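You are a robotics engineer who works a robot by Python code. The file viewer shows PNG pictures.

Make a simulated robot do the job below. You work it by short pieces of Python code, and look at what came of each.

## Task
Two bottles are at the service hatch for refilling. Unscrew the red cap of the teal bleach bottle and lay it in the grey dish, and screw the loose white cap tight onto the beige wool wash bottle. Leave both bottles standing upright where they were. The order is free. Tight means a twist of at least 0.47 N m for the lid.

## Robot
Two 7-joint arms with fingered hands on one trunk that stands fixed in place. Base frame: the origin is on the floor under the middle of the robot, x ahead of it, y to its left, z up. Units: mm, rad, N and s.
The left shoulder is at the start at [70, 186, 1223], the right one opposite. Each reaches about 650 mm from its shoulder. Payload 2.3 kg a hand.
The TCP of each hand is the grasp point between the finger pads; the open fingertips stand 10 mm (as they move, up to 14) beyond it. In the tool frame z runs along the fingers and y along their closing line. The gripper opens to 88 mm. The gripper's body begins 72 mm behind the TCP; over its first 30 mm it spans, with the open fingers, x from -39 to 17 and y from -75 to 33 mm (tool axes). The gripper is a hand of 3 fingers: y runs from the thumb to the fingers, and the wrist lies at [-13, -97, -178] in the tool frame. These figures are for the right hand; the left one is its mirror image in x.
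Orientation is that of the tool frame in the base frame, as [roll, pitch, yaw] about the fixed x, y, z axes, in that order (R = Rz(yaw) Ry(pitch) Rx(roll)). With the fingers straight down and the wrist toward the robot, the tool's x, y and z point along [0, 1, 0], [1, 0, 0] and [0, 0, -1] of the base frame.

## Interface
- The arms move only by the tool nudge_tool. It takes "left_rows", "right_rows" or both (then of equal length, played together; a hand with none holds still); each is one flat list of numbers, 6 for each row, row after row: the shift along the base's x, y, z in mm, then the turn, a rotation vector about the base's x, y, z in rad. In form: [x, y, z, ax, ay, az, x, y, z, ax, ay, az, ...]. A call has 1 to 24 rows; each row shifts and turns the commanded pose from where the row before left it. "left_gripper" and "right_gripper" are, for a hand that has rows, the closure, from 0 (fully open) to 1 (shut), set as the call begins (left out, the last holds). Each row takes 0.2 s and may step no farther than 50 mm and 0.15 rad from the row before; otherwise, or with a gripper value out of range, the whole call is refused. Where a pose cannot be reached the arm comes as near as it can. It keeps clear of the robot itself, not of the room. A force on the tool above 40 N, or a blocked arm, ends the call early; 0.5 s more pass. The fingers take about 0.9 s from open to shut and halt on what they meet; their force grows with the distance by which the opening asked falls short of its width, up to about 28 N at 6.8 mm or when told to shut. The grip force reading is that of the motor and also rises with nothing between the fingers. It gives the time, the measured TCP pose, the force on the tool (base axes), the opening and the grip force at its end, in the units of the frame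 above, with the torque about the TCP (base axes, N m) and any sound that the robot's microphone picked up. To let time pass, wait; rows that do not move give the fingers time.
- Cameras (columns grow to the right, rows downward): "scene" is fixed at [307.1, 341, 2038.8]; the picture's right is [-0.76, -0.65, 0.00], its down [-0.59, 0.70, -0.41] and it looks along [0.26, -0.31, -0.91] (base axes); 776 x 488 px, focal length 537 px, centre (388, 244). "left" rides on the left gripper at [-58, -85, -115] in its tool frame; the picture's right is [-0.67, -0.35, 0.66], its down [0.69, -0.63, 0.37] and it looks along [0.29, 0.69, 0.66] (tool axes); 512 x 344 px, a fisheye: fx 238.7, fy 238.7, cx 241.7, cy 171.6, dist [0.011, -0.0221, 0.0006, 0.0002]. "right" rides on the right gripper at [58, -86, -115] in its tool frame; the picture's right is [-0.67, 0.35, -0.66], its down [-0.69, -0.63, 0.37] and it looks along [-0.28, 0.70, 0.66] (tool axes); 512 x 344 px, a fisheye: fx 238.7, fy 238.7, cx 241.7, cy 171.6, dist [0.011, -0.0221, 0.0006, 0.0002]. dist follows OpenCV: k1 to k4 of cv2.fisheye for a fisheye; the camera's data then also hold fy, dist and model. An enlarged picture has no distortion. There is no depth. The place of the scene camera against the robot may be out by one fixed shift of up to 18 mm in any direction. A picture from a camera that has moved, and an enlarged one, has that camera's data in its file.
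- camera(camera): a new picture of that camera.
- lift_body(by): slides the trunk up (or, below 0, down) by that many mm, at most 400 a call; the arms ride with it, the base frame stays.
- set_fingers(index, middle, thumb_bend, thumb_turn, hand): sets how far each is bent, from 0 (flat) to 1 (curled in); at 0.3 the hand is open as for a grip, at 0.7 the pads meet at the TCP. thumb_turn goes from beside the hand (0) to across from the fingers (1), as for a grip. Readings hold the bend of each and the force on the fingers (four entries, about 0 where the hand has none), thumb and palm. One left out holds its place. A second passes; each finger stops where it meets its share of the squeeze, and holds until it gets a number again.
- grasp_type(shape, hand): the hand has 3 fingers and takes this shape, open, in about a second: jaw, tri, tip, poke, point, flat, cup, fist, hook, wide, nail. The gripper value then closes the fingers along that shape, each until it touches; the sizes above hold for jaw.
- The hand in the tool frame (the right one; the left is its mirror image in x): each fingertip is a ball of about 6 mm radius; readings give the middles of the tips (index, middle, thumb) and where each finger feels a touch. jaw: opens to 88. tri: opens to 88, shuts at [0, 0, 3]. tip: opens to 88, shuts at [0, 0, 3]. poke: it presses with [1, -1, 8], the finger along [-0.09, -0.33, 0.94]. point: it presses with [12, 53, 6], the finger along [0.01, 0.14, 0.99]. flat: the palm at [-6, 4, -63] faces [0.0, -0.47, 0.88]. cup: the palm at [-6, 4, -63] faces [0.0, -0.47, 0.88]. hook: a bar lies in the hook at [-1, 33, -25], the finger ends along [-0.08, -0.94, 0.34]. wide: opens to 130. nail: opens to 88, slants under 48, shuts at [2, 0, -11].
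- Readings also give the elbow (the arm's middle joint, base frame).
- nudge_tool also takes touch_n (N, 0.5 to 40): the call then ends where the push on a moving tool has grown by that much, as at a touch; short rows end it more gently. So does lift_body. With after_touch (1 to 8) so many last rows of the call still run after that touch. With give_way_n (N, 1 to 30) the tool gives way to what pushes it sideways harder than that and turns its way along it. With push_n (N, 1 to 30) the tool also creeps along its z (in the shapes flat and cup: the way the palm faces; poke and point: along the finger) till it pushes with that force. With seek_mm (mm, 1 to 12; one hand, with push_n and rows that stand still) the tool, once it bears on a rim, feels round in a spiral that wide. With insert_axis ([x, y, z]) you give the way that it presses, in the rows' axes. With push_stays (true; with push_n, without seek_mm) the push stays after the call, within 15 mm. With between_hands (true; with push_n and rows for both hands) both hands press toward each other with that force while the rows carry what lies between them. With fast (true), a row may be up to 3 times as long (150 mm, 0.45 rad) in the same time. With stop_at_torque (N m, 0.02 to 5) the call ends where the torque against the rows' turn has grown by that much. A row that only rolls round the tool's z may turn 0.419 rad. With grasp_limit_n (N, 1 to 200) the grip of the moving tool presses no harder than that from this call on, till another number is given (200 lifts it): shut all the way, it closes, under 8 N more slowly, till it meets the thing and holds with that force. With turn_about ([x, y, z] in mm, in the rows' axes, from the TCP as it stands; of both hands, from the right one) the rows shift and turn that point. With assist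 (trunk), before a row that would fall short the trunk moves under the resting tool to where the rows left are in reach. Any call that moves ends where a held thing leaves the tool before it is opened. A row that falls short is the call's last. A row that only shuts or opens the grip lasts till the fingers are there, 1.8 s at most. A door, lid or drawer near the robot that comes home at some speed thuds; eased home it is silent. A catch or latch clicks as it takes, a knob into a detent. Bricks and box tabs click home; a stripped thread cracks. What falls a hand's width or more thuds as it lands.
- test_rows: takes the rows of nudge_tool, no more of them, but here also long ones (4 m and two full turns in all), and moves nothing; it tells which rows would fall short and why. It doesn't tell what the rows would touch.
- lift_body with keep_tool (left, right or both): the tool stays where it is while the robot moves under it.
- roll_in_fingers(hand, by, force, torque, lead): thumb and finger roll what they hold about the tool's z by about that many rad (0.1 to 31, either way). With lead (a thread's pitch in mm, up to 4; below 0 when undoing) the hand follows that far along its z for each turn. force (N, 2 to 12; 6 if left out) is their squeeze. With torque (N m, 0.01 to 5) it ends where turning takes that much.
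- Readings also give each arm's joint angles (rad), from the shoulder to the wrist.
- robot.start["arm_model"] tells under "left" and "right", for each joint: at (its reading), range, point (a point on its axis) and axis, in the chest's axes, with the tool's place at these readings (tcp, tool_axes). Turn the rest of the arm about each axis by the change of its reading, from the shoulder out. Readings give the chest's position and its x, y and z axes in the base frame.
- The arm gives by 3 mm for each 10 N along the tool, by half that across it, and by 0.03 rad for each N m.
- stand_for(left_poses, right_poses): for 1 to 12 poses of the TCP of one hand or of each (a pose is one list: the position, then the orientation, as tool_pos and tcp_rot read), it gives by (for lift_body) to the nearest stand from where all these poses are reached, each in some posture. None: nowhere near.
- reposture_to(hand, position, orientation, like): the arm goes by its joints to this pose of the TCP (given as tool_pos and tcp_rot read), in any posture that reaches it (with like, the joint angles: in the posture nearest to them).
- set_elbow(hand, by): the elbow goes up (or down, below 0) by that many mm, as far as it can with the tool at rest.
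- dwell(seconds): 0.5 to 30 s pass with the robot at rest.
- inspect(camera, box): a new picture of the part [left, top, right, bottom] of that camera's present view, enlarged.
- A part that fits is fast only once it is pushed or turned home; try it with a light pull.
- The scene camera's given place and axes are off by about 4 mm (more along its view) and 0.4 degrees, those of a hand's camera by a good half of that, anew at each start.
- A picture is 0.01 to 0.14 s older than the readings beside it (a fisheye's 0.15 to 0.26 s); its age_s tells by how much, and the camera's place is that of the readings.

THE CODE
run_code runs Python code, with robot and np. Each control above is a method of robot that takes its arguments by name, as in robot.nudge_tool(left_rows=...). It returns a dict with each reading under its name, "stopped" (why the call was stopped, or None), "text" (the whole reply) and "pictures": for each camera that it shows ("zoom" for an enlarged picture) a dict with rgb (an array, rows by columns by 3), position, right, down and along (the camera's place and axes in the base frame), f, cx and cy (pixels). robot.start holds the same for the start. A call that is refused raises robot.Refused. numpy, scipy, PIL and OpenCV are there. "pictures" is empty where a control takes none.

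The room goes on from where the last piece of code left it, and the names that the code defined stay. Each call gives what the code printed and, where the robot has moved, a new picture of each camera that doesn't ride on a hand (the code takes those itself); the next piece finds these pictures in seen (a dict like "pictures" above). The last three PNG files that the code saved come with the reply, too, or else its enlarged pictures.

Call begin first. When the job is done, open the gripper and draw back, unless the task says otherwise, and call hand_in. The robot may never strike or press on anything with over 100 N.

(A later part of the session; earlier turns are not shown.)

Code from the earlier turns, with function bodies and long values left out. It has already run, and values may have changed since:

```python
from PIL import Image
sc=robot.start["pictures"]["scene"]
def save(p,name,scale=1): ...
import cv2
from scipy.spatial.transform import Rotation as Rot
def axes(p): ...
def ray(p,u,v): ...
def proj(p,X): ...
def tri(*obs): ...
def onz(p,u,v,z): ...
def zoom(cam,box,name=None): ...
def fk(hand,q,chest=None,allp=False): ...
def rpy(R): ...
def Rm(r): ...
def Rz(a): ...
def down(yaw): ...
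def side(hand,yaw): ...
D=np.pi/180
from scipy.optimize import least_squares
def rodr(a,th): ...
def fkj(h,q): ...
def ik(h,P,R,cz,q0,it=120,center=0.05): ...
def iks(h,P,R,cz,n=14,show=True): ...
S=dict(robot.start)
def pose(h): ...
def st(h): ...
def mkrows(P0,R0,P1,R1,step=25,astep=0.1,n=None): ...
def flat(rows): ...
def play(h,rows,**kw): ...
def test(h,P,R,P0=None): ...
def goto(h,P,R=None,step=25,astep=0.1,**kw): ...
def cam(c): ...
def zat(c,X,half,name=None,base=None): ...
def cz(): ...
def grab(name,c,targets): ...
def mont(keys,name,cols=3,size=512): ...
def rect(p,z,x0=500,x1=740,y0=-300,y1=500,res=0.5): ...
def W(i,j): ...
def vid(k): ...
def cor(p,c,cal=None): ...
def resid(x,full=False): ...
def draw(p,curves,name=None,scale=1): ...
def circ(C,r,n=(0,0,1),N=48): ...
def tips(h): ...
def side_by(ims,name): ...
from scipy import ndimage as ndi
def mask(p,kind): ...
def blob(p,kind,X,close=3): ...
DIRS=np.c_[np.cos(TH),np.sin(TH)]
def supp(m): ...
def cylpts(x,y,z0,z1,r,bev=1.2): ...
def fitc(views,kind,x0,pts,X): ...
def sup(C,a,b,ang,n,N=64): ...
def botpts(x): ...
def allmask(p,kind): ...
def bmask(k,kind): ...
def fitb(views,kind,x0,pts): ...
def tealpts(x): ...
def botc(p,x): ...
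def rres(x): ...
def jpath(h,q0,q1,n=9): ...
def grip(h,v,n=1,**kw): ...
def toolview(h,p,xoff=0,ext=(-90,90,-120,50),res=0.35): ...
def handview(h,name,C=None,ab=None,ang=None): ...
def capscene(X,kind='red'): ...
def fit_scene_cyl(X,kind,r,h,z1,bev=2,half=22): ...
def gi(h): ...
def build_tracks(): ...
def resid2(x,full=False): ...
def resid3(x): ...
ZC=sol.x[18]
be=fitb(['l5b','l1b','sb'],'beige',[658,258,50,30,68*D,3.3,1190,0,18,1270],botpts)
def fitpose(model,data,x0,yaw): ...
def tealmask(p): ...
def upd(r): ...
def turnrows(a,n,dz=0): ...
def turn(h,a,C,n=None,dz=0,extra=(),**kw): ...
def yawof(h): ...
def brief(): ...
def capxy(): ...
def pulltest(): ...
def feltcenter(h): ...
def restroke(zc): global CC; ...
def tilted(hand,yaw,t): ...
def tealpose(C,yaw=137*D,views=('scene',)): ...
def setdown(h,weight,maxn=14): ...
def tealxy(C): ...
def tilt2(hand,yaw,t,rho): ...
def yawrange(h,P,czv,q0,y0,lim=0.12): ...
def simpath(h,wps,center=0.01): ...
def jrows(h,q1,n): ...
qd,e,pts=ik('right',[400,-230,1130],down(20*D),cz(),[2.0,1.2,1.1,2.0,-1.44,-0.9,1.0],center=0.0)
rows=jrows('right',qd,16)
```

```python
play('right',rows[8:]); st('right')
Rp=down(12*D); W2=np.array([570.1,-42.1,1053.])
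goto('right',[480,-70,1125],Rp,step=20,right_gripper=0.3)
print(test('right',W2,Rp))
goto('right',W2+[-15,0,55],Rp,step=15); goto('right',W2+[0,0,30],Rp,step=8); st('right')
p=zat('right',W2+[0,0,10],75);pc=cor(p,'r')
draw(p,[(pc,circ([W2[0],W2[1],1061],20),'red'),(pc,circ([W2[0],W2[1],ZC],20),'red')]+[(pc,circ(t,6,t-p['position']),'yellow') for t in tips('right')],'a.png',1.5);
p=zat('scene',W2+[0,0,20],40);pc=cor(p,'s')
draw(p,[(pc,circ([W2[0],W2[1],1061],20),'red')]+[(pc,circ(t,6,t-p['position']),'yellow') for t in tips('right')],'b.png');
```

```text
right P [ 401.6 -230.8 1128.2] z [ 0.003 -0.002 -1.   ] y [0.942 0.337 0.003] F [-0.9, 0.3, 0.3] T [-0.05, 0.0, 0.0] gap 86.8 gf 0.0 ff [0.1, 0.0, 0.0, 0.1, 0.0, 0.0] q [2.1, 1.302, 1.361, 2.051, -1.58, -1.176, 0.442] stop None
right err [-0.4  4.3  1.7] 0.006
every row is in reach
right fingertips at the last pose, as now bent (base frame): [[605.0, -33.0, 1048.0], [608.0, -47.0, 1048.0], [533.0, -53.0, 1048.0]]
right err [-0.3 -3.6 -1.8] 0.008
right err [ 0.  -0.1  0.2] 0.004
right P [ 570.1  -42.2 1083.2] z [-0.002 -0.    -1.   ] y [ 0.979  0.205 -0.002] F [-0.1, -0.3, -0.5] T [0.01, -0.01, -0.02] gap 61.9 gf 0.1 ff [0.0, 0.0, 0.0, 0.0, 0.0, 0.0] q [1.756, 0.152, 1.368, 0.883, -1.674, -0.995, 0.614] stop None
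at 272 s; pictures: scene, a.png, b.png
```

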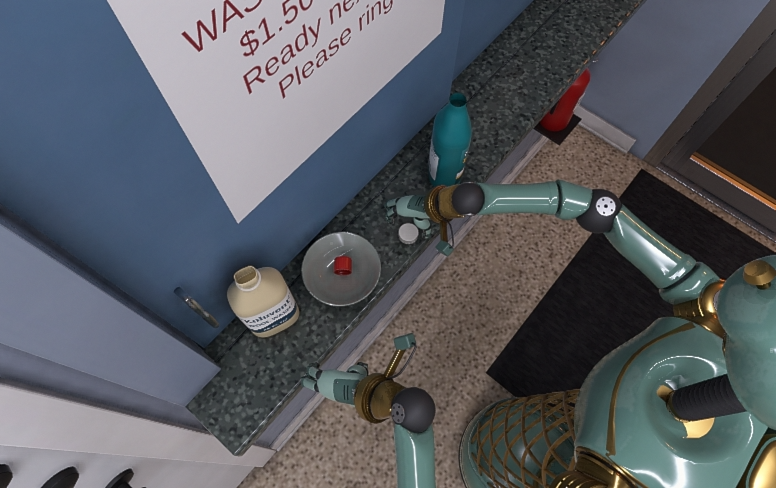

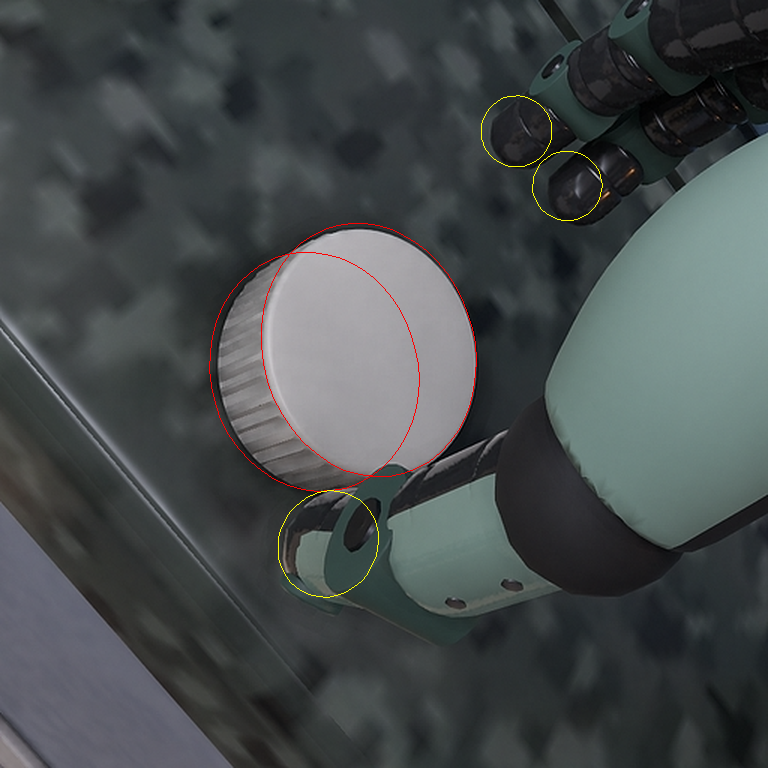

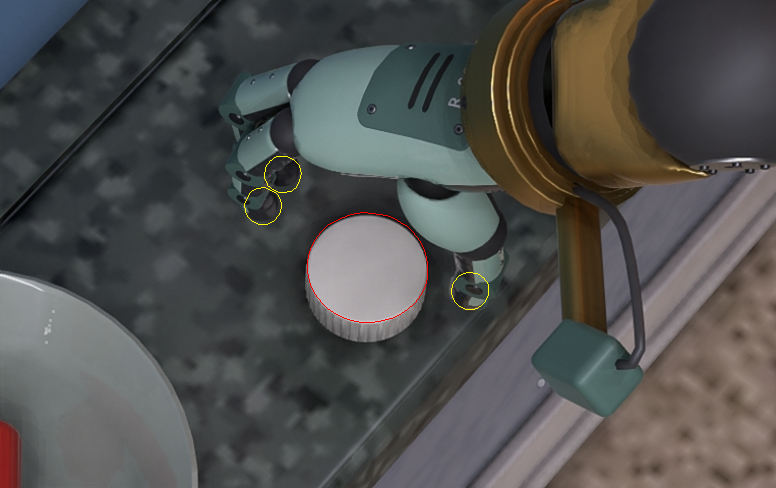

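```python
r=play('right',[[0,0,-3,0,0,0]]*7+[[0,0,-1.5,0,0,0]]*4,touch_n=3); st('right'); print(tips('right'))
grip('right',1.0,n=2,grasp_limit_n=4); gi('right'); print(tips('right'))
grip('right',1.0,n=3,grasp_limit_n=16); gi('right'); print(tips('right')); st('right')
RGR=pose('right')
rb=cam('right'); pa=zat('right',RGR[0]+3*RGR[1][:,2],60,None,rb); 
play('right',[[0,0,3,0,0,0]]*4+[[-3,0,8,0,0,0]]*4+[[0]*6]*2); gi('right')
pb=zat('right',RGR[0]+3*RGR[1][:,2],60,None,rb)
side_by([Image.fromarray(pa['rgb']),Image.fromarray(pb['rgb'])],'a.png')
```

```text
right P [ 569.6  -41.8 1056.4] z [-0.002  0.002 -1.   ] y [ 0.979  0.202 -0.002] F [0.3, -0.1, 0.6] T [0.03, 0.02, 0.0] gap 61.9 gf 0.0 ff [0.1, 0.0, 0.0, 0.1, 0.1, 0.0] q [1.71, 0.159, 1.325, 0.911, -1.703, -0.934, 0.661] stop None
[[ 604.628  -29.471 1053.351]
 [ 607.253  -42.713 1052.825]
 [ 533.727  -49.084 1053.659]]
right gap 33.6 gf 3.1 ff [2.3, 1.2, 0.1, 0.0, 3.5, 0.0] touch [[4.3, 17.4, 2.6], [-6.7, 16.4, 3.8], [0.0, -20.5, 1.6]] meanF [0.11, -0.22, 0.31] T [0.01, 0.01, -0.01] None
[[ 590.672  -31.818 1053.663]
 [ 590.969  -46.365 1052.913]
 [ 543.735  -47.206 1054.369]]
right gap 30.4 gf 15.5 ff [10.0, 4.8, 0.0, 0.0, 14.4, 0.0] touch [[5.1, 18.1, 3.6], [-7.6, 16.2, 3.4], [0.1, -21.9, 2.1]] meanF [-0.32, -0.07, -0.02] T [0.03, -0.01, 0.0] None
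[[ 588.61   -31.638 1053.07 ]
 [ 590.969  -46.265 1053.013]
 [ 545.345  -47.481 1053.862]]
right P [ 569.5  -41.8 1056.4] z [-0.003  0.003 -1.   ] y [ 0.979  0.206 -0.003] F [0.1, 0.4, 0.5] T [0.03, -0.01, 0.0] gap 30.4 gf 15.5 ff [10.0, 4.8, 0.0, 0.0, 14.4, 0.0] q [1.71, 0.159, 1.326, 0.909, -1.703, -0.934, 0.66] stop None
right gap 29.3 gf 16.0 ff [10.8, 5.1, 0.0, 0.0, 16.0, 0.0] touch [[5.4, 17.5, 3.1], [-7.7, 15.5, 2.1], [1.3, -21.4, 2.5]] meanF [-0.03, 0.03, -0.18] T [-0.01, -0.02, 0.01] None
at 280 s; pictures: scene, a.png
```

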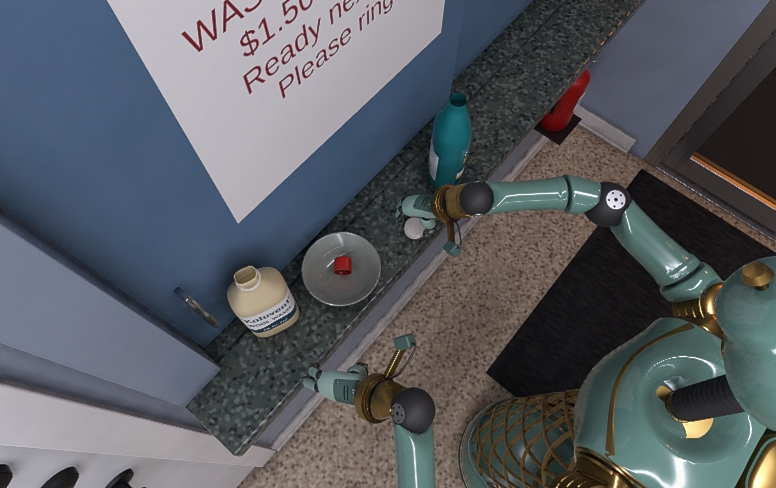

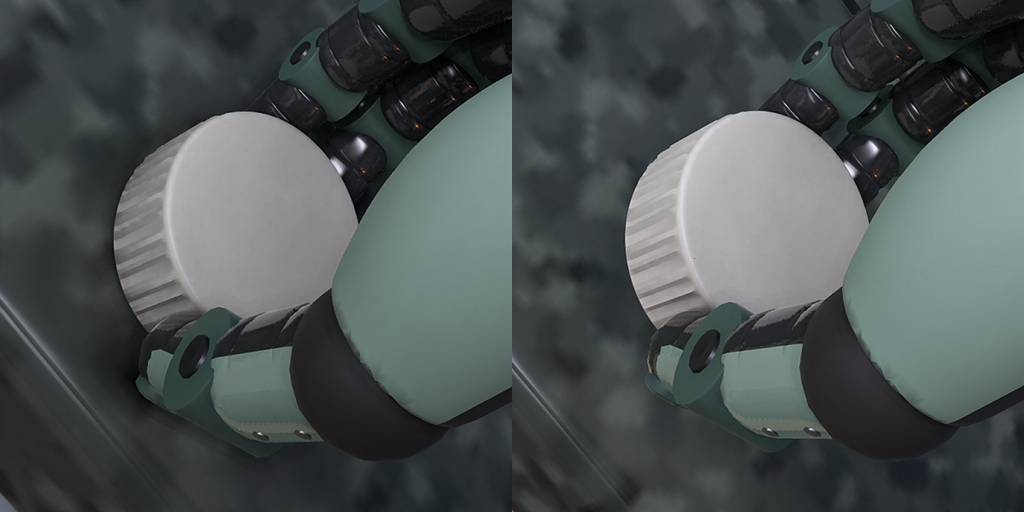

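```python
CAP_IMG0=pb
goto('right',[480,-70,1150],Rp,step=15); goto('right',[400,-140,1200],down(30*D),step=20); st('right'); gi('right')
BB=np.array([be[0],be[1],1172.]); yb=be[4]/D-90; print(BB,yb); Rb=side('left',yb*D); zb=Rb[:,2]
print(test('left',BB-110*zb,Rb))
goto('left',BB-120*zb,Rb,step=15); st('left')
upd(robot.grasp_type(shape='wide',hand='left')); 
goto('left',BB-70*zb,Rb,step=10); st('left')
p=zat('scene',BB-20*zb,55);pc=cor(p,'s')
draw(p,[(pc,circ(t,6,t-p['position']),'yellow') for t in tips('left')]+[(pc,sup(BB,47.6,34.6,be[4],3.07),'red'),(pc,[BB,pose('left')[0]],'red')],'a.png')
p=zat('left',BB+[0,0,20],110);pc=cor(p,'l')
draw(p,botc(pc,be)+[(pc,sup(BB,47.6,34.6,be[4],3.07),'red')],'b.png',1.5);
```

```text
right err [-2.   0.1 -2.5] 0.005
right err [ 2.  -0.1  1.6] 0.007
right P [ 402.  -140.1 1201.6] z [-0.004 -0.006 -1.   ] y [ 0.867  0.499 -0.007] F [-0.1, 0.0, -0.1] T [0.04, 0.0, 0.0] gap 29.2 gf 15.8 ff [11.7, 7.4, 0.1, 0.0, 16.6, 0.1] q [2.154, 0.941, 1.545, 1.888, -1.395, -1.306, 0.489] stop None
right gap 29.2 gf 15.8 ff [11.7, 7.4, 0.1, 0.0, 16.6, 0.1] touch [[4.2, 17.9, 3.1], [-8.0, 16.0, 3.0], [1.0, -21.4, 1.7]] meanF None T [0.04, 0.0, 0.0] None
[ 657.642  256.678 1172.   ] -21.077774351051772
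every row is in reach
left fingertips at the last pose, as now bent (base frame): [[572.0, 326.0, 1176.0], [572.0, 325.0, 1162.0], [547.0, 260.0, 1171.0]]
left err [ 1.7 -1.8 -1.1] 0.007
left P [ 547.4  298.  1170.9] z [ 0.936 -0.353  0.001] y [0.353 0.936 0.001] F [0.0, 0.9, 0.6] T [0.0, -0.02, 0.02] gap 56.6 gf 0.1 ff [0.1, 0.1, 0.0, 0.0, 0.0, 0.0] q [1.436, 1.197, 1.454, 1.915, -0.264, 1.031, 0.25] stop None
left err [-0.2 -0.5 -1.2] 0.002
left P [ 592.1  281.4 1170.8] z [ 0.932 -0.362  0.001] y [0.362 0.932 0.   ] F [-0.9, 0.3, 0.2] T [-0.03, -0.01, 0.02] gap 130.1 gf 0.0 ff [0.0, 0.0, 0.1, 0.1, 0.1, 0.1] q [1.408, 1.007, 1.518, 1.667, -0.239, 0.962, 0.225] stop None
at 290 s; pictures: scene, a.png, b.png
```

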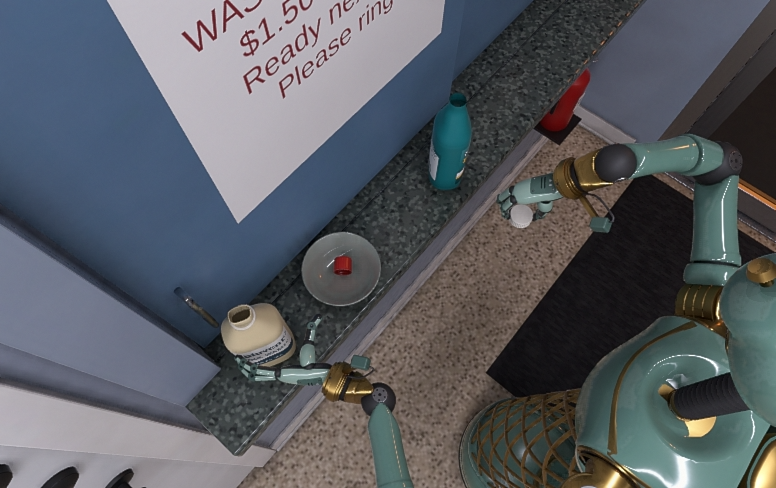

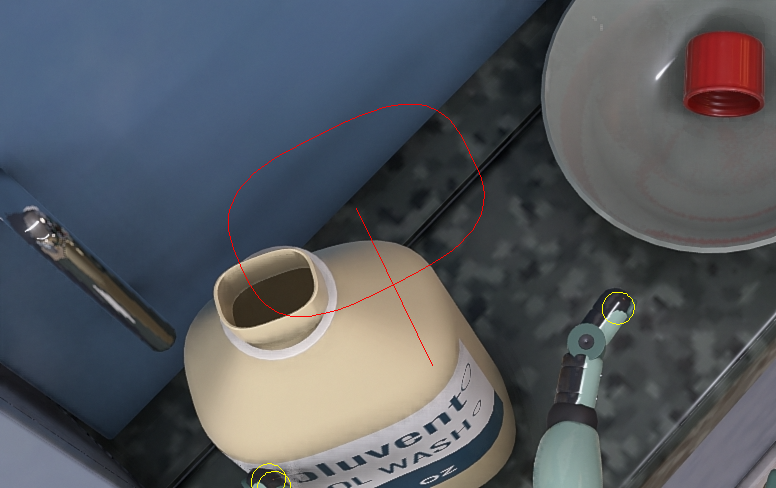

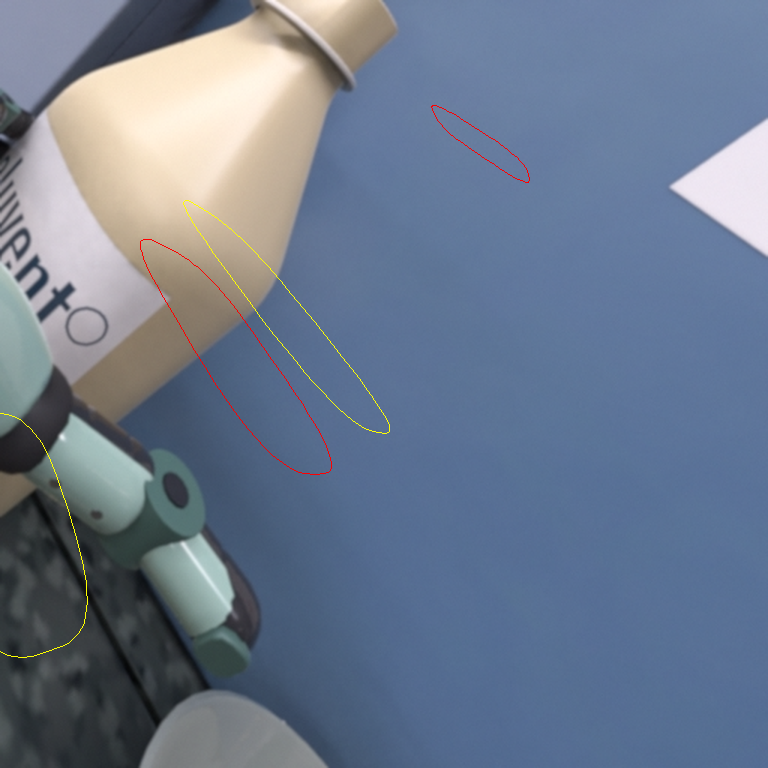

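```python
print(S['text'])
upd(robot.dwell(seconds=1.5)); gi('left')
ps=zat('scene',[645,300,1170],65,'a.png')
pl=zat('left',[645,300,1190],130,'b.png')
save(cam('left'),'c.png',2)
```

```text
time: 290.1
left_tool_pos: [592.1, 281.4, 1170.8]
left_tcp_rot: [0.365, 1.57, -0.005]
left_wrist_force: [-0.9, 0.3, 0.2]
left_ft_torque: [-0.03, -0.01, 0.02]
left_finger_gap: 130.1
left_grasp_force: 0.0
left_shape: wide
left_bend: [0.13, 0.15, 0.0, 1.0]
left_finger forces: [0.0, 0.0, 0.1, 0.1, 0.1, 0.1]
left_fingertips: [[-5.0, 69.6, -12.1], [9.1, 70.9, -11.2], [-0.4, -70.5, -13.2]]
left_joint angles: [1.408, 1.007, 1.518, 1.667, -0.239, 0.962, 0.225]
left_elbow: [207.4, 368.0, 1202.8]
right_tool_pos: [402.1, -140.0, 1201.4]
right_tcp_rot: [-3.135, 0.003, 2.095]
right_wrist_force: [-0.1, -0.6, -0.8]
right_ft_torque: [-0.03, -0.04, 0.0]
right_finger_gap: 29.2
right_grasp_force: 16.2
right_shape: jaw
right_bend: [0.57, 0.58, 0.55, 1.0]
right_finger forces: [11.6, 7.6, 0.0, 0.0, 16.9, 0.1]
right_fingertips: [[5.2, 21.6, 2.4], [-9.6, 18.7, 2.4], [0.2, -24.2, 3.4]]
right_touch: [[4.3, 18.2, 3.6], [-7.8, 15.9, 3.4], [0.6, -20.7, 1.5]]
right_joint angles: [2.152, 0.946, 1.541, 1.901, -1.4, -1.302, 0.496]
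right_elbow: [196.1, -357.5, 1306.8]
left joints allow a turn about the tool's z of: [1.745, -2.443]
trunk travel left (down, up): [-780.0, 60.0]
chest position: [5.1, -0.0, 1225.6]
chest axes: [[1.0, 0.0, -0.005], [0.0, 1.0, -0.0005], [0.005, 0.0005, 1.0]]
left gap 130.1 gf 0.1 ff [0.0, 0.0, 0.1, 0.0, 0.0, 0.0] touch None meanF [0.18, 0.0, 0.04] T [-0.01, 0.02, 0.0] None
at 292 s; pictures: scene, a.png, b.png, c.png
```

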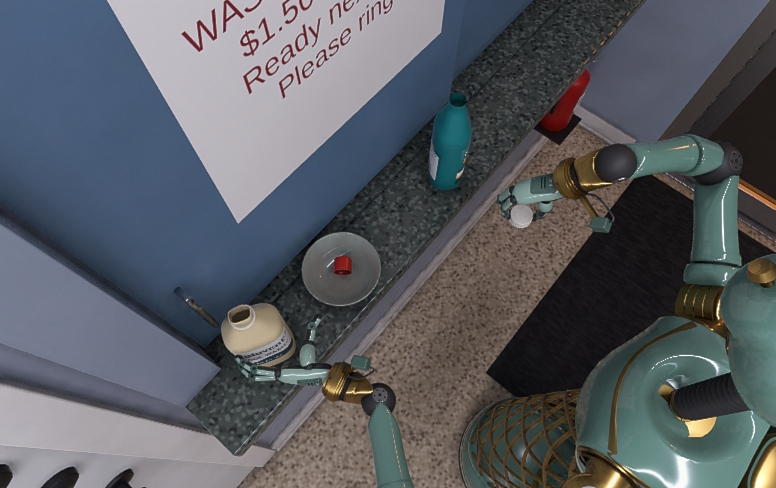

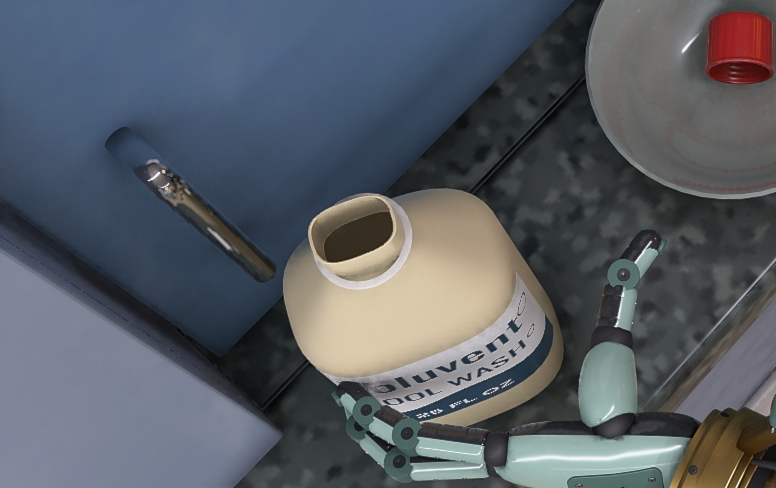

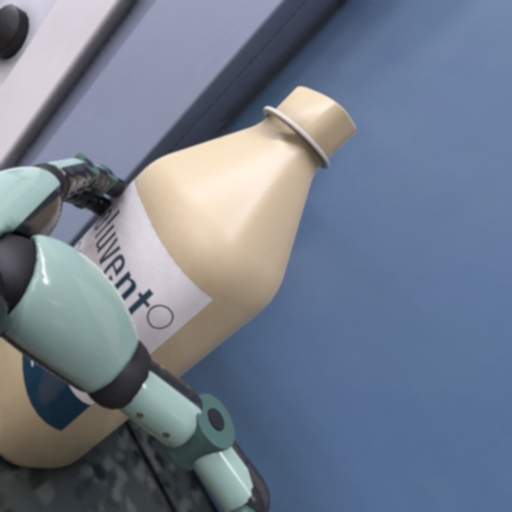

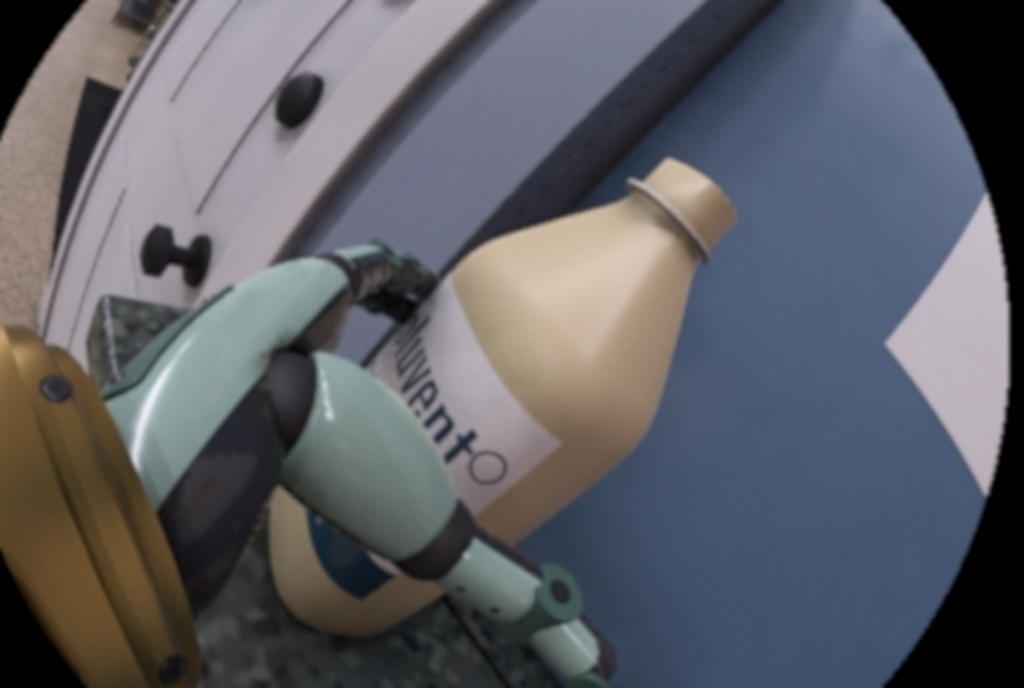

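```python
goto('left',pose('left')[0]-50*zb,Rb,step=10); gi('left')
BEM=botpts([0,0,47.6,34.6,0,3.07,1194.7,0,16.5,1273.6])-[0,0,ZC]
def beigemask(p,pc,guess):
    m=allmask(p,'beige').copy()
    hull=cv2.convexHull(proj(pc,guess).astype(np.int32)); hm=np.zeros(m.shape,np.uint8);cv2.fillConvexPoly(hm,hull,1)
    return m&(hm>0)
def grow(Pm,g=10):
    return np.vstack([Pm+g*np.array(d) for d in ((1,0,0),(-1,0,0),(0,1,0),(0,-1,0),(0,0,1),(0,0,-1))])
def beigexy(C,yaw,cams=('scene','left'),name='a.png'):
    data=[]
    for c in cams:
        p=zat(c,np.r_[C[:2],1160],60 if c=='scene' else 115);pc=cor(p,c)
        data.append((pc,supp(beigemask(p,pc,grow(BEM@Rz(yaw).T+[C[0],C[1],ZC],14)))))
    def res(x):
        Pm=BEM@Rz(x[2]).T+[x[0],x[1],ZC]
        return np.concatenate([((proj(p,Pm)@DIRS.T).max(0)-s)*np.linalg.norm(Pm.mean(0)-p['position'])/p['f'] for p,s in data])
    so=least_squares(res,[C[0],C[1],yaw],loss='soft_l1',f_scale=0.5,x_scale=[1,1,.02]);x=so.x
    print('beige',x[:2],x[2]/D,[round(float(np.median(np.abs(a))),2) for a in so.fun.reshape(len(data),-1)])
    side_by([draw(p,botc(p,[x[0],x[1],47.6,34.6,x[2],3.07,1194.7,0,16.5,1273.6])) for p,s in data],name)
    return x
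c=onz(cor(ps,'s'),352,228,1273.6);print(c)
b2=beigexy(c,be[4]); print('moved by',b2[:2]-be[:2],np.linalg.norm(b2[:2]-be[:2]))
```

```text
left err [-0.1  1.8  1.6] 0.002
left gap 130.1 gf 0.1 ff [0.0, 0.0, 0.0, 0.0, 0.0, 0.0] touch None meanF None T [-0.01, 0.01, 0.01] None
[ 620.445  304.493 1273.6  ]
beige [620.953 305.29 ] 61.56406375014262 [0.44, 1.0]
moved by [-36.689  48.612] 60.90323660174927
at 293 s; pictures: scene, a.png
```

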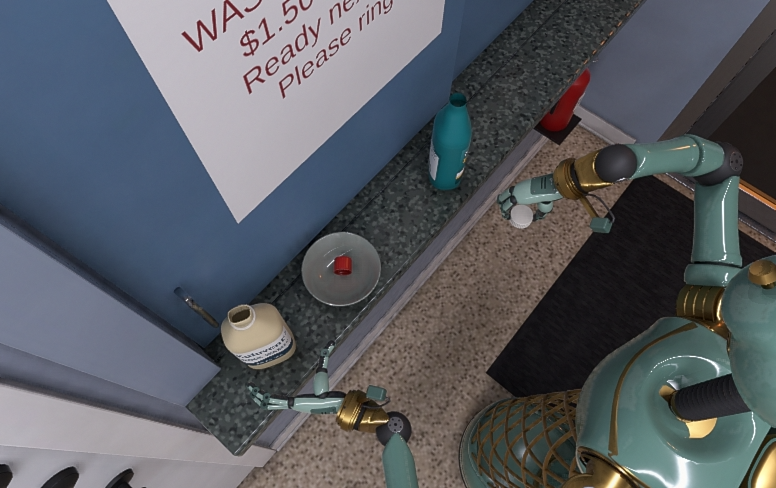

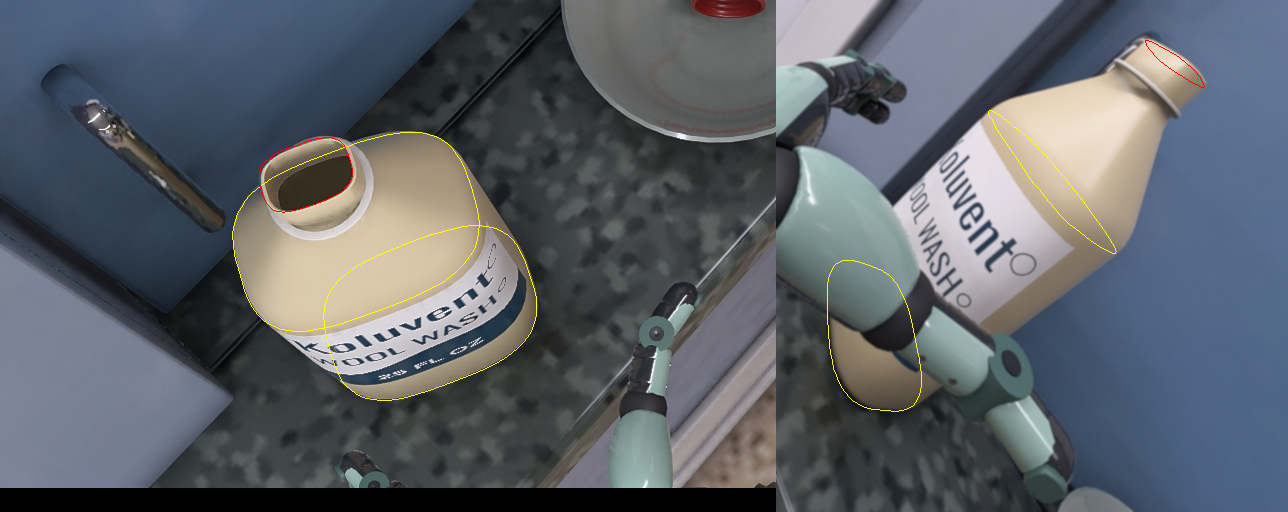

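```python
b2=beigexy(b2,be[4],cams=('scene',))
BB=np.array([b2[0],b2[1],1172.]); yb=b2[2]/D-90; Rb=side('left',yb*D); zb=Rb[:,2]
print(test('left',BB-85*zb,Rb))
goto('left',BB-85*zb,Rb,step=12); st('left')
b3=beigexy(b2,b2[2],cams=('scene',),name='b.png')
p=zat('left',BB+[0,0,20],120);pc=cor(p,'l')
draw(p,botc(pc,[b3[0],b3[1],47.6,34.6,b3[2],3.07,1194.7,0,16.5,1273.6]),'c.png',1.5);
```

```text
beige [620.718 305.185] 61.501854622712614 [0.3]
every row is in reach
left fingertips at the last pose, as now bent (base frame): [[569.0, 412.0, 1176.0], [571.0, 412.0, 1162.0], [501.0, 288.0, 1171.0]]
left err [-0.1 -0.6 -1.5] 0.006
left P [ 545.9  345.1 1170.5] z [ 0.879 -0.476 -0.001] y [ 0.476  0.879 -0.006] F [0.7, 0.1, 0.4] T [0.02, -0.04, -0.02] gap 130.1 gf 0.0 ff [0.0, 0.0, 0.1, 0.0, 0.0, 0.1] q [1.396, 1.346, 1.499, 1.751, -0.428, 0.607, 0.415] stop None
beige [620.765 305.212] 61.39603118414697 [0.3]
at 295 s; pictures: scene, a.png, b.png, c.png
```

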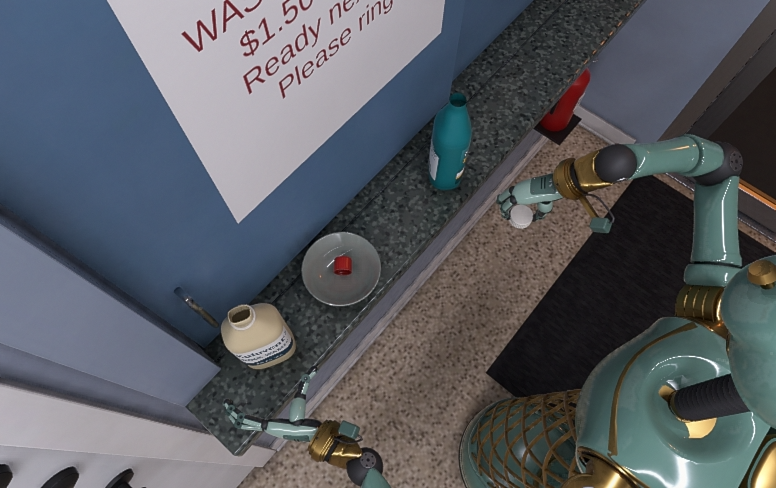

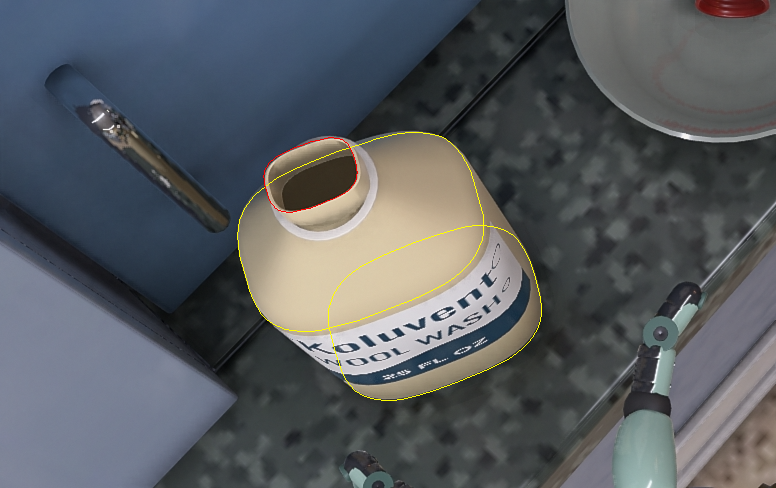

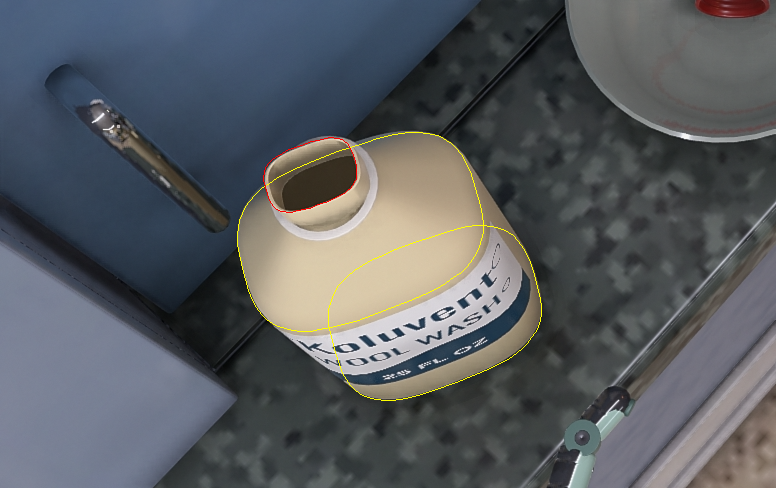

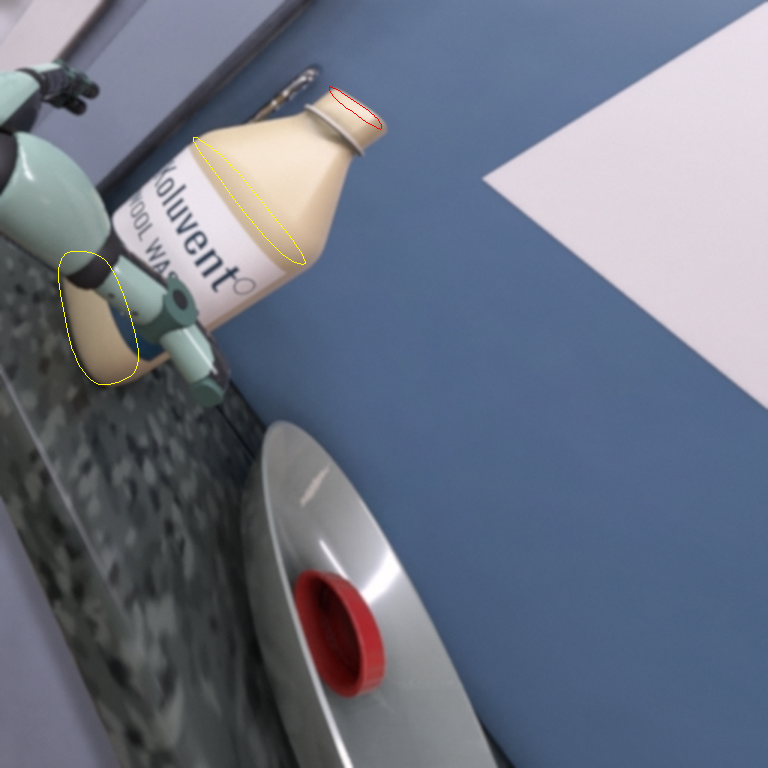

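```python
goto('left',BB-40*zb,Rb,step=8); b3=beigexy(b2,b2[2],cams=('scene',),name='b.png')
if np.linalg.norm(b3[:2]-b2[:2])<4:
    goto('left',BB-2*zb,Rb,step=5,touch_n=2.5); st('left')
    grip('left',0.08); gi('left')
    handview('left','a.png',BB,(47.6,34.6),b2[2]); save(cam('left'),'c.png',1.5)
```

```text
left err [-0.2 -0.7  0.2] 0.004
beige [621.055 305.346] 61.698410623735754 [0.43]
left err [ 1.7 -0.8 -0.6] 0.002
left P [ 620.7  305.3 1171.4] z [ 0.879 -0.477  0.001] y [0.477 0.879 0.001] F [0.0, -0.6, 0.6] T [0.0, 0.02, -0.02] gap 130.1 gf 0.0 ff [0.1, 0.1, 0.0, 0.0, 0.0, 0.0] q [1.442, 0.991, 1.484, 1.388, -0.367, 0.588, 0.387] stop None
left gap 120.9 gf 0.0 ff [0.0, 0.1, 0.0, 0.0, 0.9, 0.0] touch [None, None, [1.1, -44.4, -18.7]] meanF [-0.42, -0.42, 0.3] T [0.01, 0.01, -0.03] None
at 301 s; pictures: scene, b.png, a.png, c.png
```

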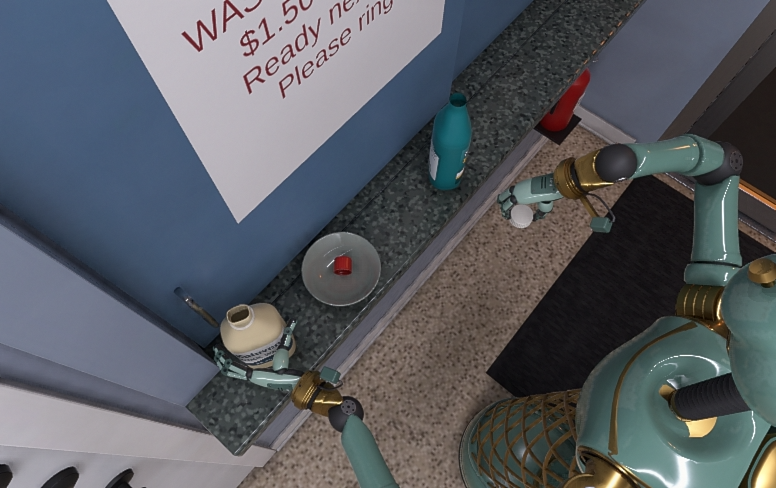

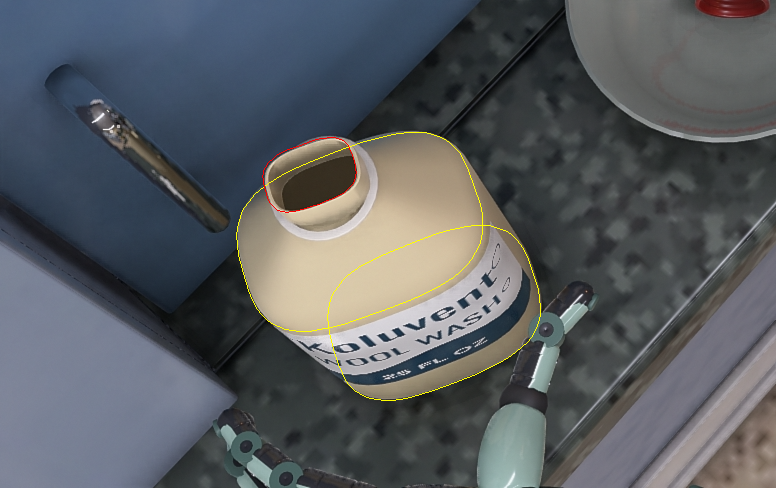

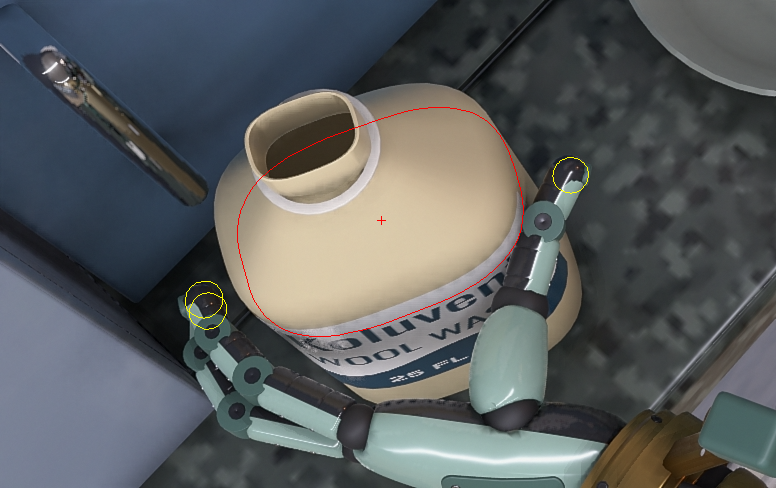

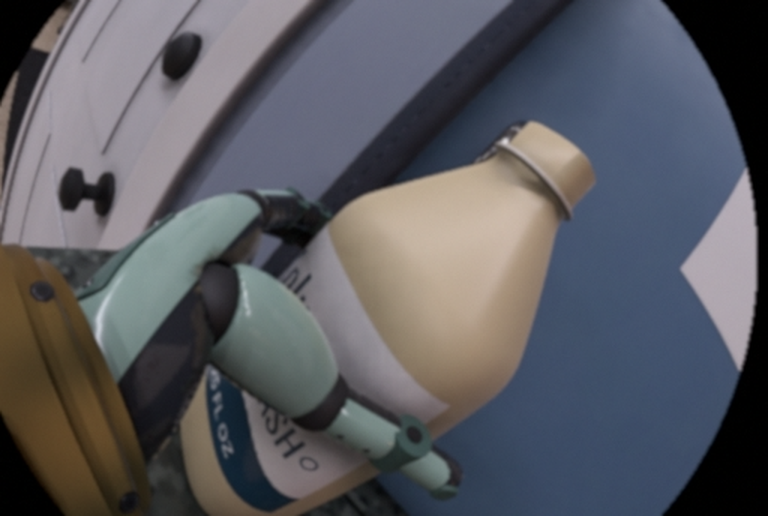

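```python
play('left',[list(-4*zb-3*Rb[:,1])+[0,0,0]]+[[0]*6]*2); gi('left')
grip('left',0.14,n=2); gi('left'); print(S['left_fingertips'])
grip('left',1.0,n=3,grasp_limit_n=4); gi('left'); print(S['left_fingertips'],S['left_bend'],S['left_tool_pos'])
handview('left','a.png',BB,(47.6,34.6),b2[2]);
```

```text
left gap 119.8 gf 0.0 ff [0.1, 0.0, 0.1, 0.1, 0.0, 0.0] touch None meanF [-0.1, 0.18, -0.03] T [-0.01, 0.0, -0.01] None
left gap 110.7 gf 0.1 ff [0.1, 0.0, 0.0, 0.0, 0.0, 0.0] touch None meanF [-0.12, 0.04, -0.23] T [-0.01, -0.02, 0.0] None
[[-4.6, 60.4, -3.9], [9.3, 61.5, -3.9], [-0.2, -61.4, -4.6]]
left gap 90.9 gf 4.3 ff [8.4, 1.2, 0.1, 0.0, 9.4, 0.0] touch [[-5.8, 39.6, -11.0], [8.2, 42.5, 3.9], [0.3, -50.4, -7.2]] meanF [0.03, 0.52, 0.28] T [-0.05, 0.0, -0.03] None
[[-5.5, 51.0, 2.1], [8.8, 47.8, 3.4], [0.7, -55.2, -1.8]] [0.28, 0.32, 0.16, 0.97] [615.6, 305.9, 1172.2]
at 305 s; pictures: scene, a.png
```

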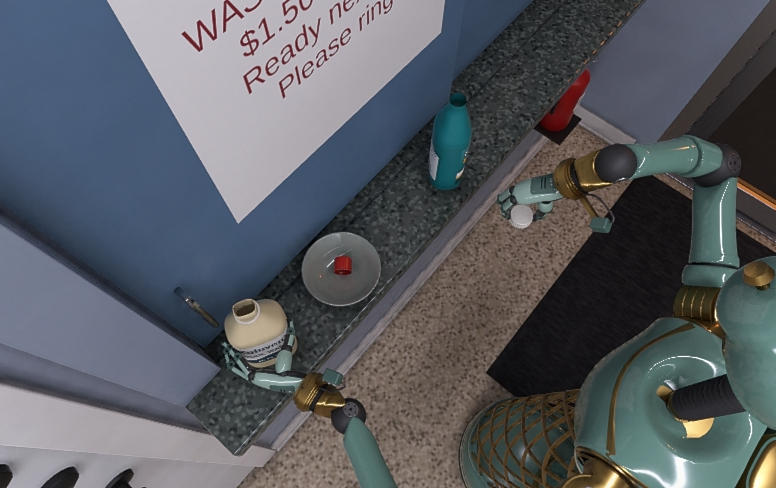

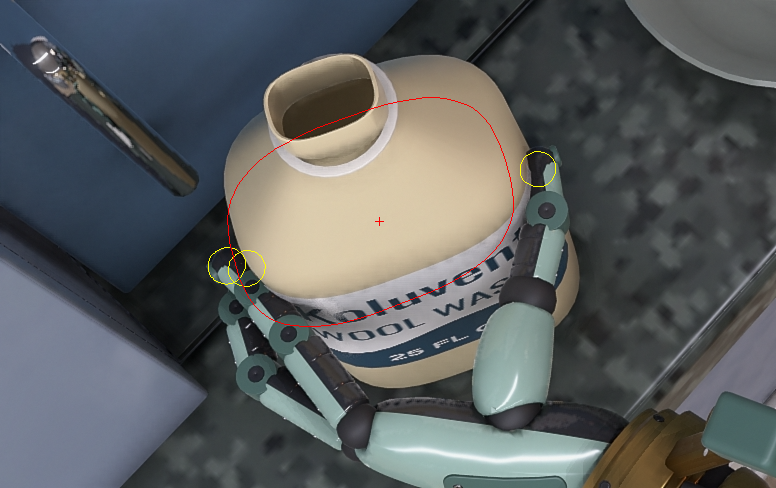

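```python
TH=np.linspace(0,2*np.pi,72,endpoint=False);DIRS=np.c_[np.cos(TH),np.sin(TH)]
def bR(x): return Rot.from_rotvec([x[3],x[4],0]).as_matrix()@Rz(x[5])
BH=229.4
def bcurves(p,x):
    R=bR(x);f=lambda M:M@R.T+x[:3]
    return [(p,f(sup([0,0,6],47.6,34.6,0,3.07)),'yellow'),(p,f(sup([0,0,150.5],47.6,34.6,0,3.07)),'yellow'),(p,f(sup([0,0,BH],16.5,12,0,3.07)),'red')]
def beigepose(x0,cams=('scene','left'),name='a.png',g=14):
    x0=np.array(x0,float);data=[]
    for c in cams:
        Pm=BEM@bR(x0).T+x0[:3]; base=sc if c=='scene' else cam(c); uv=proj(base,grow(Pm,10));H,Wd=base['rgb'].shape[:2]
        box=[max(0,uv[:,0].min()),max(0,uv[:,1].min()),min(Wd,uv[:,0].max()),min(H,uv[:,1].max())]
        p=zoom(c,box);pc=cor(p,c)
        m=beigemask(p,pc,grow(Pm,g)); v,u=np.nonzero(m^ndi.binary_erosion(m)); pr=np.c_[u+.5,v+.5]@DIRS.T; j=pr.argmax(0); s=pr.max(0)+0.4
        im=np.asarray(p['rgb']).astype(int); ok=np.ones(len(s),bool)
        hand=(im[...,1]>im[...,0]+6)&(im[...,1]>im[...,2]-2)&(im[...,1]>70)
        for i in range(len(s)):
            a,b=v[j[i]],u[j[i]]
            if min(a,b,m.shape[0]-a,m.shape[1]-b)<5 or hand[max(0,a-5):a+6,max(0,b-5):b+6].sum()>12: ok[i]=False
        data.append((pc,s,ok))
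    def res(x):
        Pm=BEM@bR(x).T+x[:3];out=[]
        for p,s,ok in data:
            uv=proj(p,Pm)@DIRS.T;j=uv.argmax(0);d=Pm[j]-p['position'];dist=np.linalg.norm(d,axis=1)
            out.append((uv.max(0)-s)*dist/p['f']*((d@p['along'])/dist)**1.5*ok)
        return np.concatenate(out)
    so=least_squares(res,x0,loss='soft_l1',f_scale=0.7,x_scale=[1,1,1,.01,.01,.02])
    so=least_squares(res,so.x,loss='cauchy',f_scale=0.7,x_scale=[1,1,1,.01,.01,.02]);x=so.x
    neck=x[:3]+bR(x)[:,2]*BH
    print('base',x[:3],'tilt',x[3:5]/D,'yaw',round(x[5]/D,1),'neck',neck,[(int(d[2].sum()),round(float(np.median(np.abs(a[d[2]]))),2)) for a,d in zip(so.fun.reshape(len(data),-1),data)])
    side_by([draw(p,bcurves(p,x)) for p,s,ok in data],name)
    return x
def inhand(x):
    P,R=pose('left');ax=bR(x)[:,2];b=R.T@(x[:3]-P);a=R.T@ax;c=b-a*b[0]/a[0];print('axis at grip (tool)',c,'dir',a,'base x',round(b[0],1))
xb=beigepose([b2[0],b2[1],ZC,0.04,0.01,b2[2]]); inhand(xb)
```

```text
base [ 620.109  301.388 1044.711] tilt [1.781 0.39 ] yaw 62.5 neck [ 621.67   294.258 1273.995] [(72, 0.22), (72, 0.12)]
axis at grip (tool) [ 0.    -4.879  8.773] dir [-0.999 -0.023  0.023] base x 127.5
at 305 s; pictures: a.png
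```

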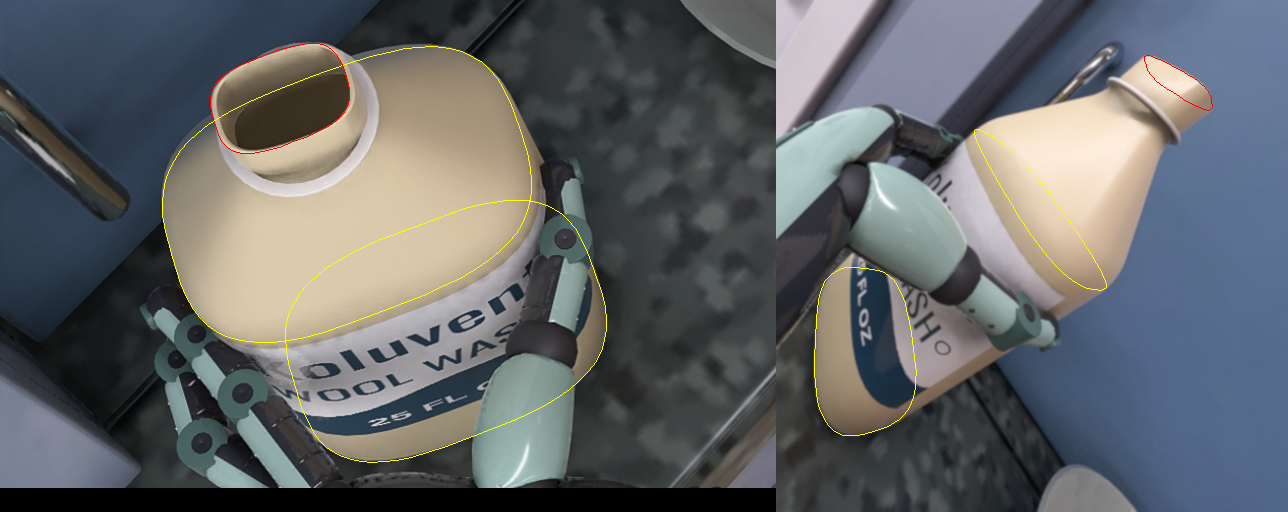

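```python
play('left',[[-0.8,3.5,0,0,0,0]]+[[0]*6]*2); gi('left')
for f in (10,18,200):
    grip('left',1.0,n=3,grasp_limit_n=f); gi('left')
upd(robot.dwell(seconds=2)); gi('left')
xb=beigepose(xb); inhand(xb); LGR=pose('left'); print(LGR[0])
play('left',[[0,0,2,0,0,0]]*4+[[0]*6]*4); gi('left')
upd(robot.dwell(seconds=3)); gi('left')
xb=beigepose(xb+[0,0,6,0,0,0],name='b.png'); inhand(xb)
```

```text
left gap 91.3 gf 4.1 ff [8.5, 1.2, 0.0, 0.0, 10.5, 0.0] touch [[-5.9, 40.4, -9.6], [9.5, 43.0, 3.1], [0.2, -49.3, -8.4]] meanF [0.14, -0.23, -0.19] T [-0.09, 0.06, -0.01] None
left gap 90.8 gf 9.5 ff [10.4, 3.5, 0.1, 0.1, 15.0, 0.0] touch [[-5.8, 41.6, -9.9], [8.6, 44.2, 3.4], [-1.0, -49.1, -5.8]] meanF [-0.21, -0.36, -0.01] T [-0.08, 0.05, -0.03] None
left gap 88.4 gf 18.0 ff [13.1, 6.8, 0.1, 0.0, 21.4, 0.0] touch [[-5.5, 41.1, -9.6], [8.9, 43.8, 4.0], [-0.3, -49.6, -6.8]] meanF [-0.63, -0.26, -0.15] T [-0.05, 0.06, 0.05] None
left gap 82.2 gf 27.6 ff [22.1, 12.9, 0.0, 0.0, 35.9, 0.0] touch [[-5.6, 44.3, -7.5], [10.5, 46.4, 4.1], [-0.8, -45.8, -7.1]] meanF [-0.38, -0.86, -0.18] T [-0.1, 0.06, -0.02] None
left gap 81.6 gf 28.4 ff [20.7, 12.4, 0.0, 0.0, 33.2, 0.0] touch [[-5.3, 43.6, -7.2], [9.2, 46.3, 4.0], [0.9, -45.4, -5.7]] meanF [-0.39, -0.36, 0.18] T [-0.1, 0.03, -0.01] None
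base [ 621.848  305.811 1045.584] tilt [1.535 1.179] yaw 63.2 neck [ 626.566  299.665 1274.853] [(71, 0.23), (72, 0.17)]
axis at grip (tool) [ 0.    -0.116 11.527] dir [-0.999 -0.016  0.031] base x 127.5
[ 614.4  308.  1173.1]
left gap 83.1 gf 28.0 ff [19.8, 12.8, 0.0, 0.0, 32.8, 0.0] touch [[-5.1, 44.5, -7.2], [9.9, 46.1, 3.7], [1.3, -45.7, -5.1]] meanF [-0.24, -0.05, -2.69] T [0.03, 0.01, 0.0] None
left gap 83.1 gf 28.2 ff [19.5, 13.5, 0.0, 0.0, 33.1, 0.0] touch [[-5.4, 43.3, -7.5], [8.3, 45.7, 4.5], [0.7, -46.4, -5.5]] meanF [-0.07, 0.06, -2.84] T [0.02, 0.0, 0.01] None
base [ 618.35   309.037 1050.194] tilt [3.136 3.39 ] yaw 61.8 neck [ 631.906  296.494 1278.849] [(61, 0.3), (72, 0.24)]
axis at grip (tool) [ 0.    -2.016 13.156] dir [-0.997 -0.019  0.077] base x 129.1
at 314 s; pictures: scene, a.png, b.png
```

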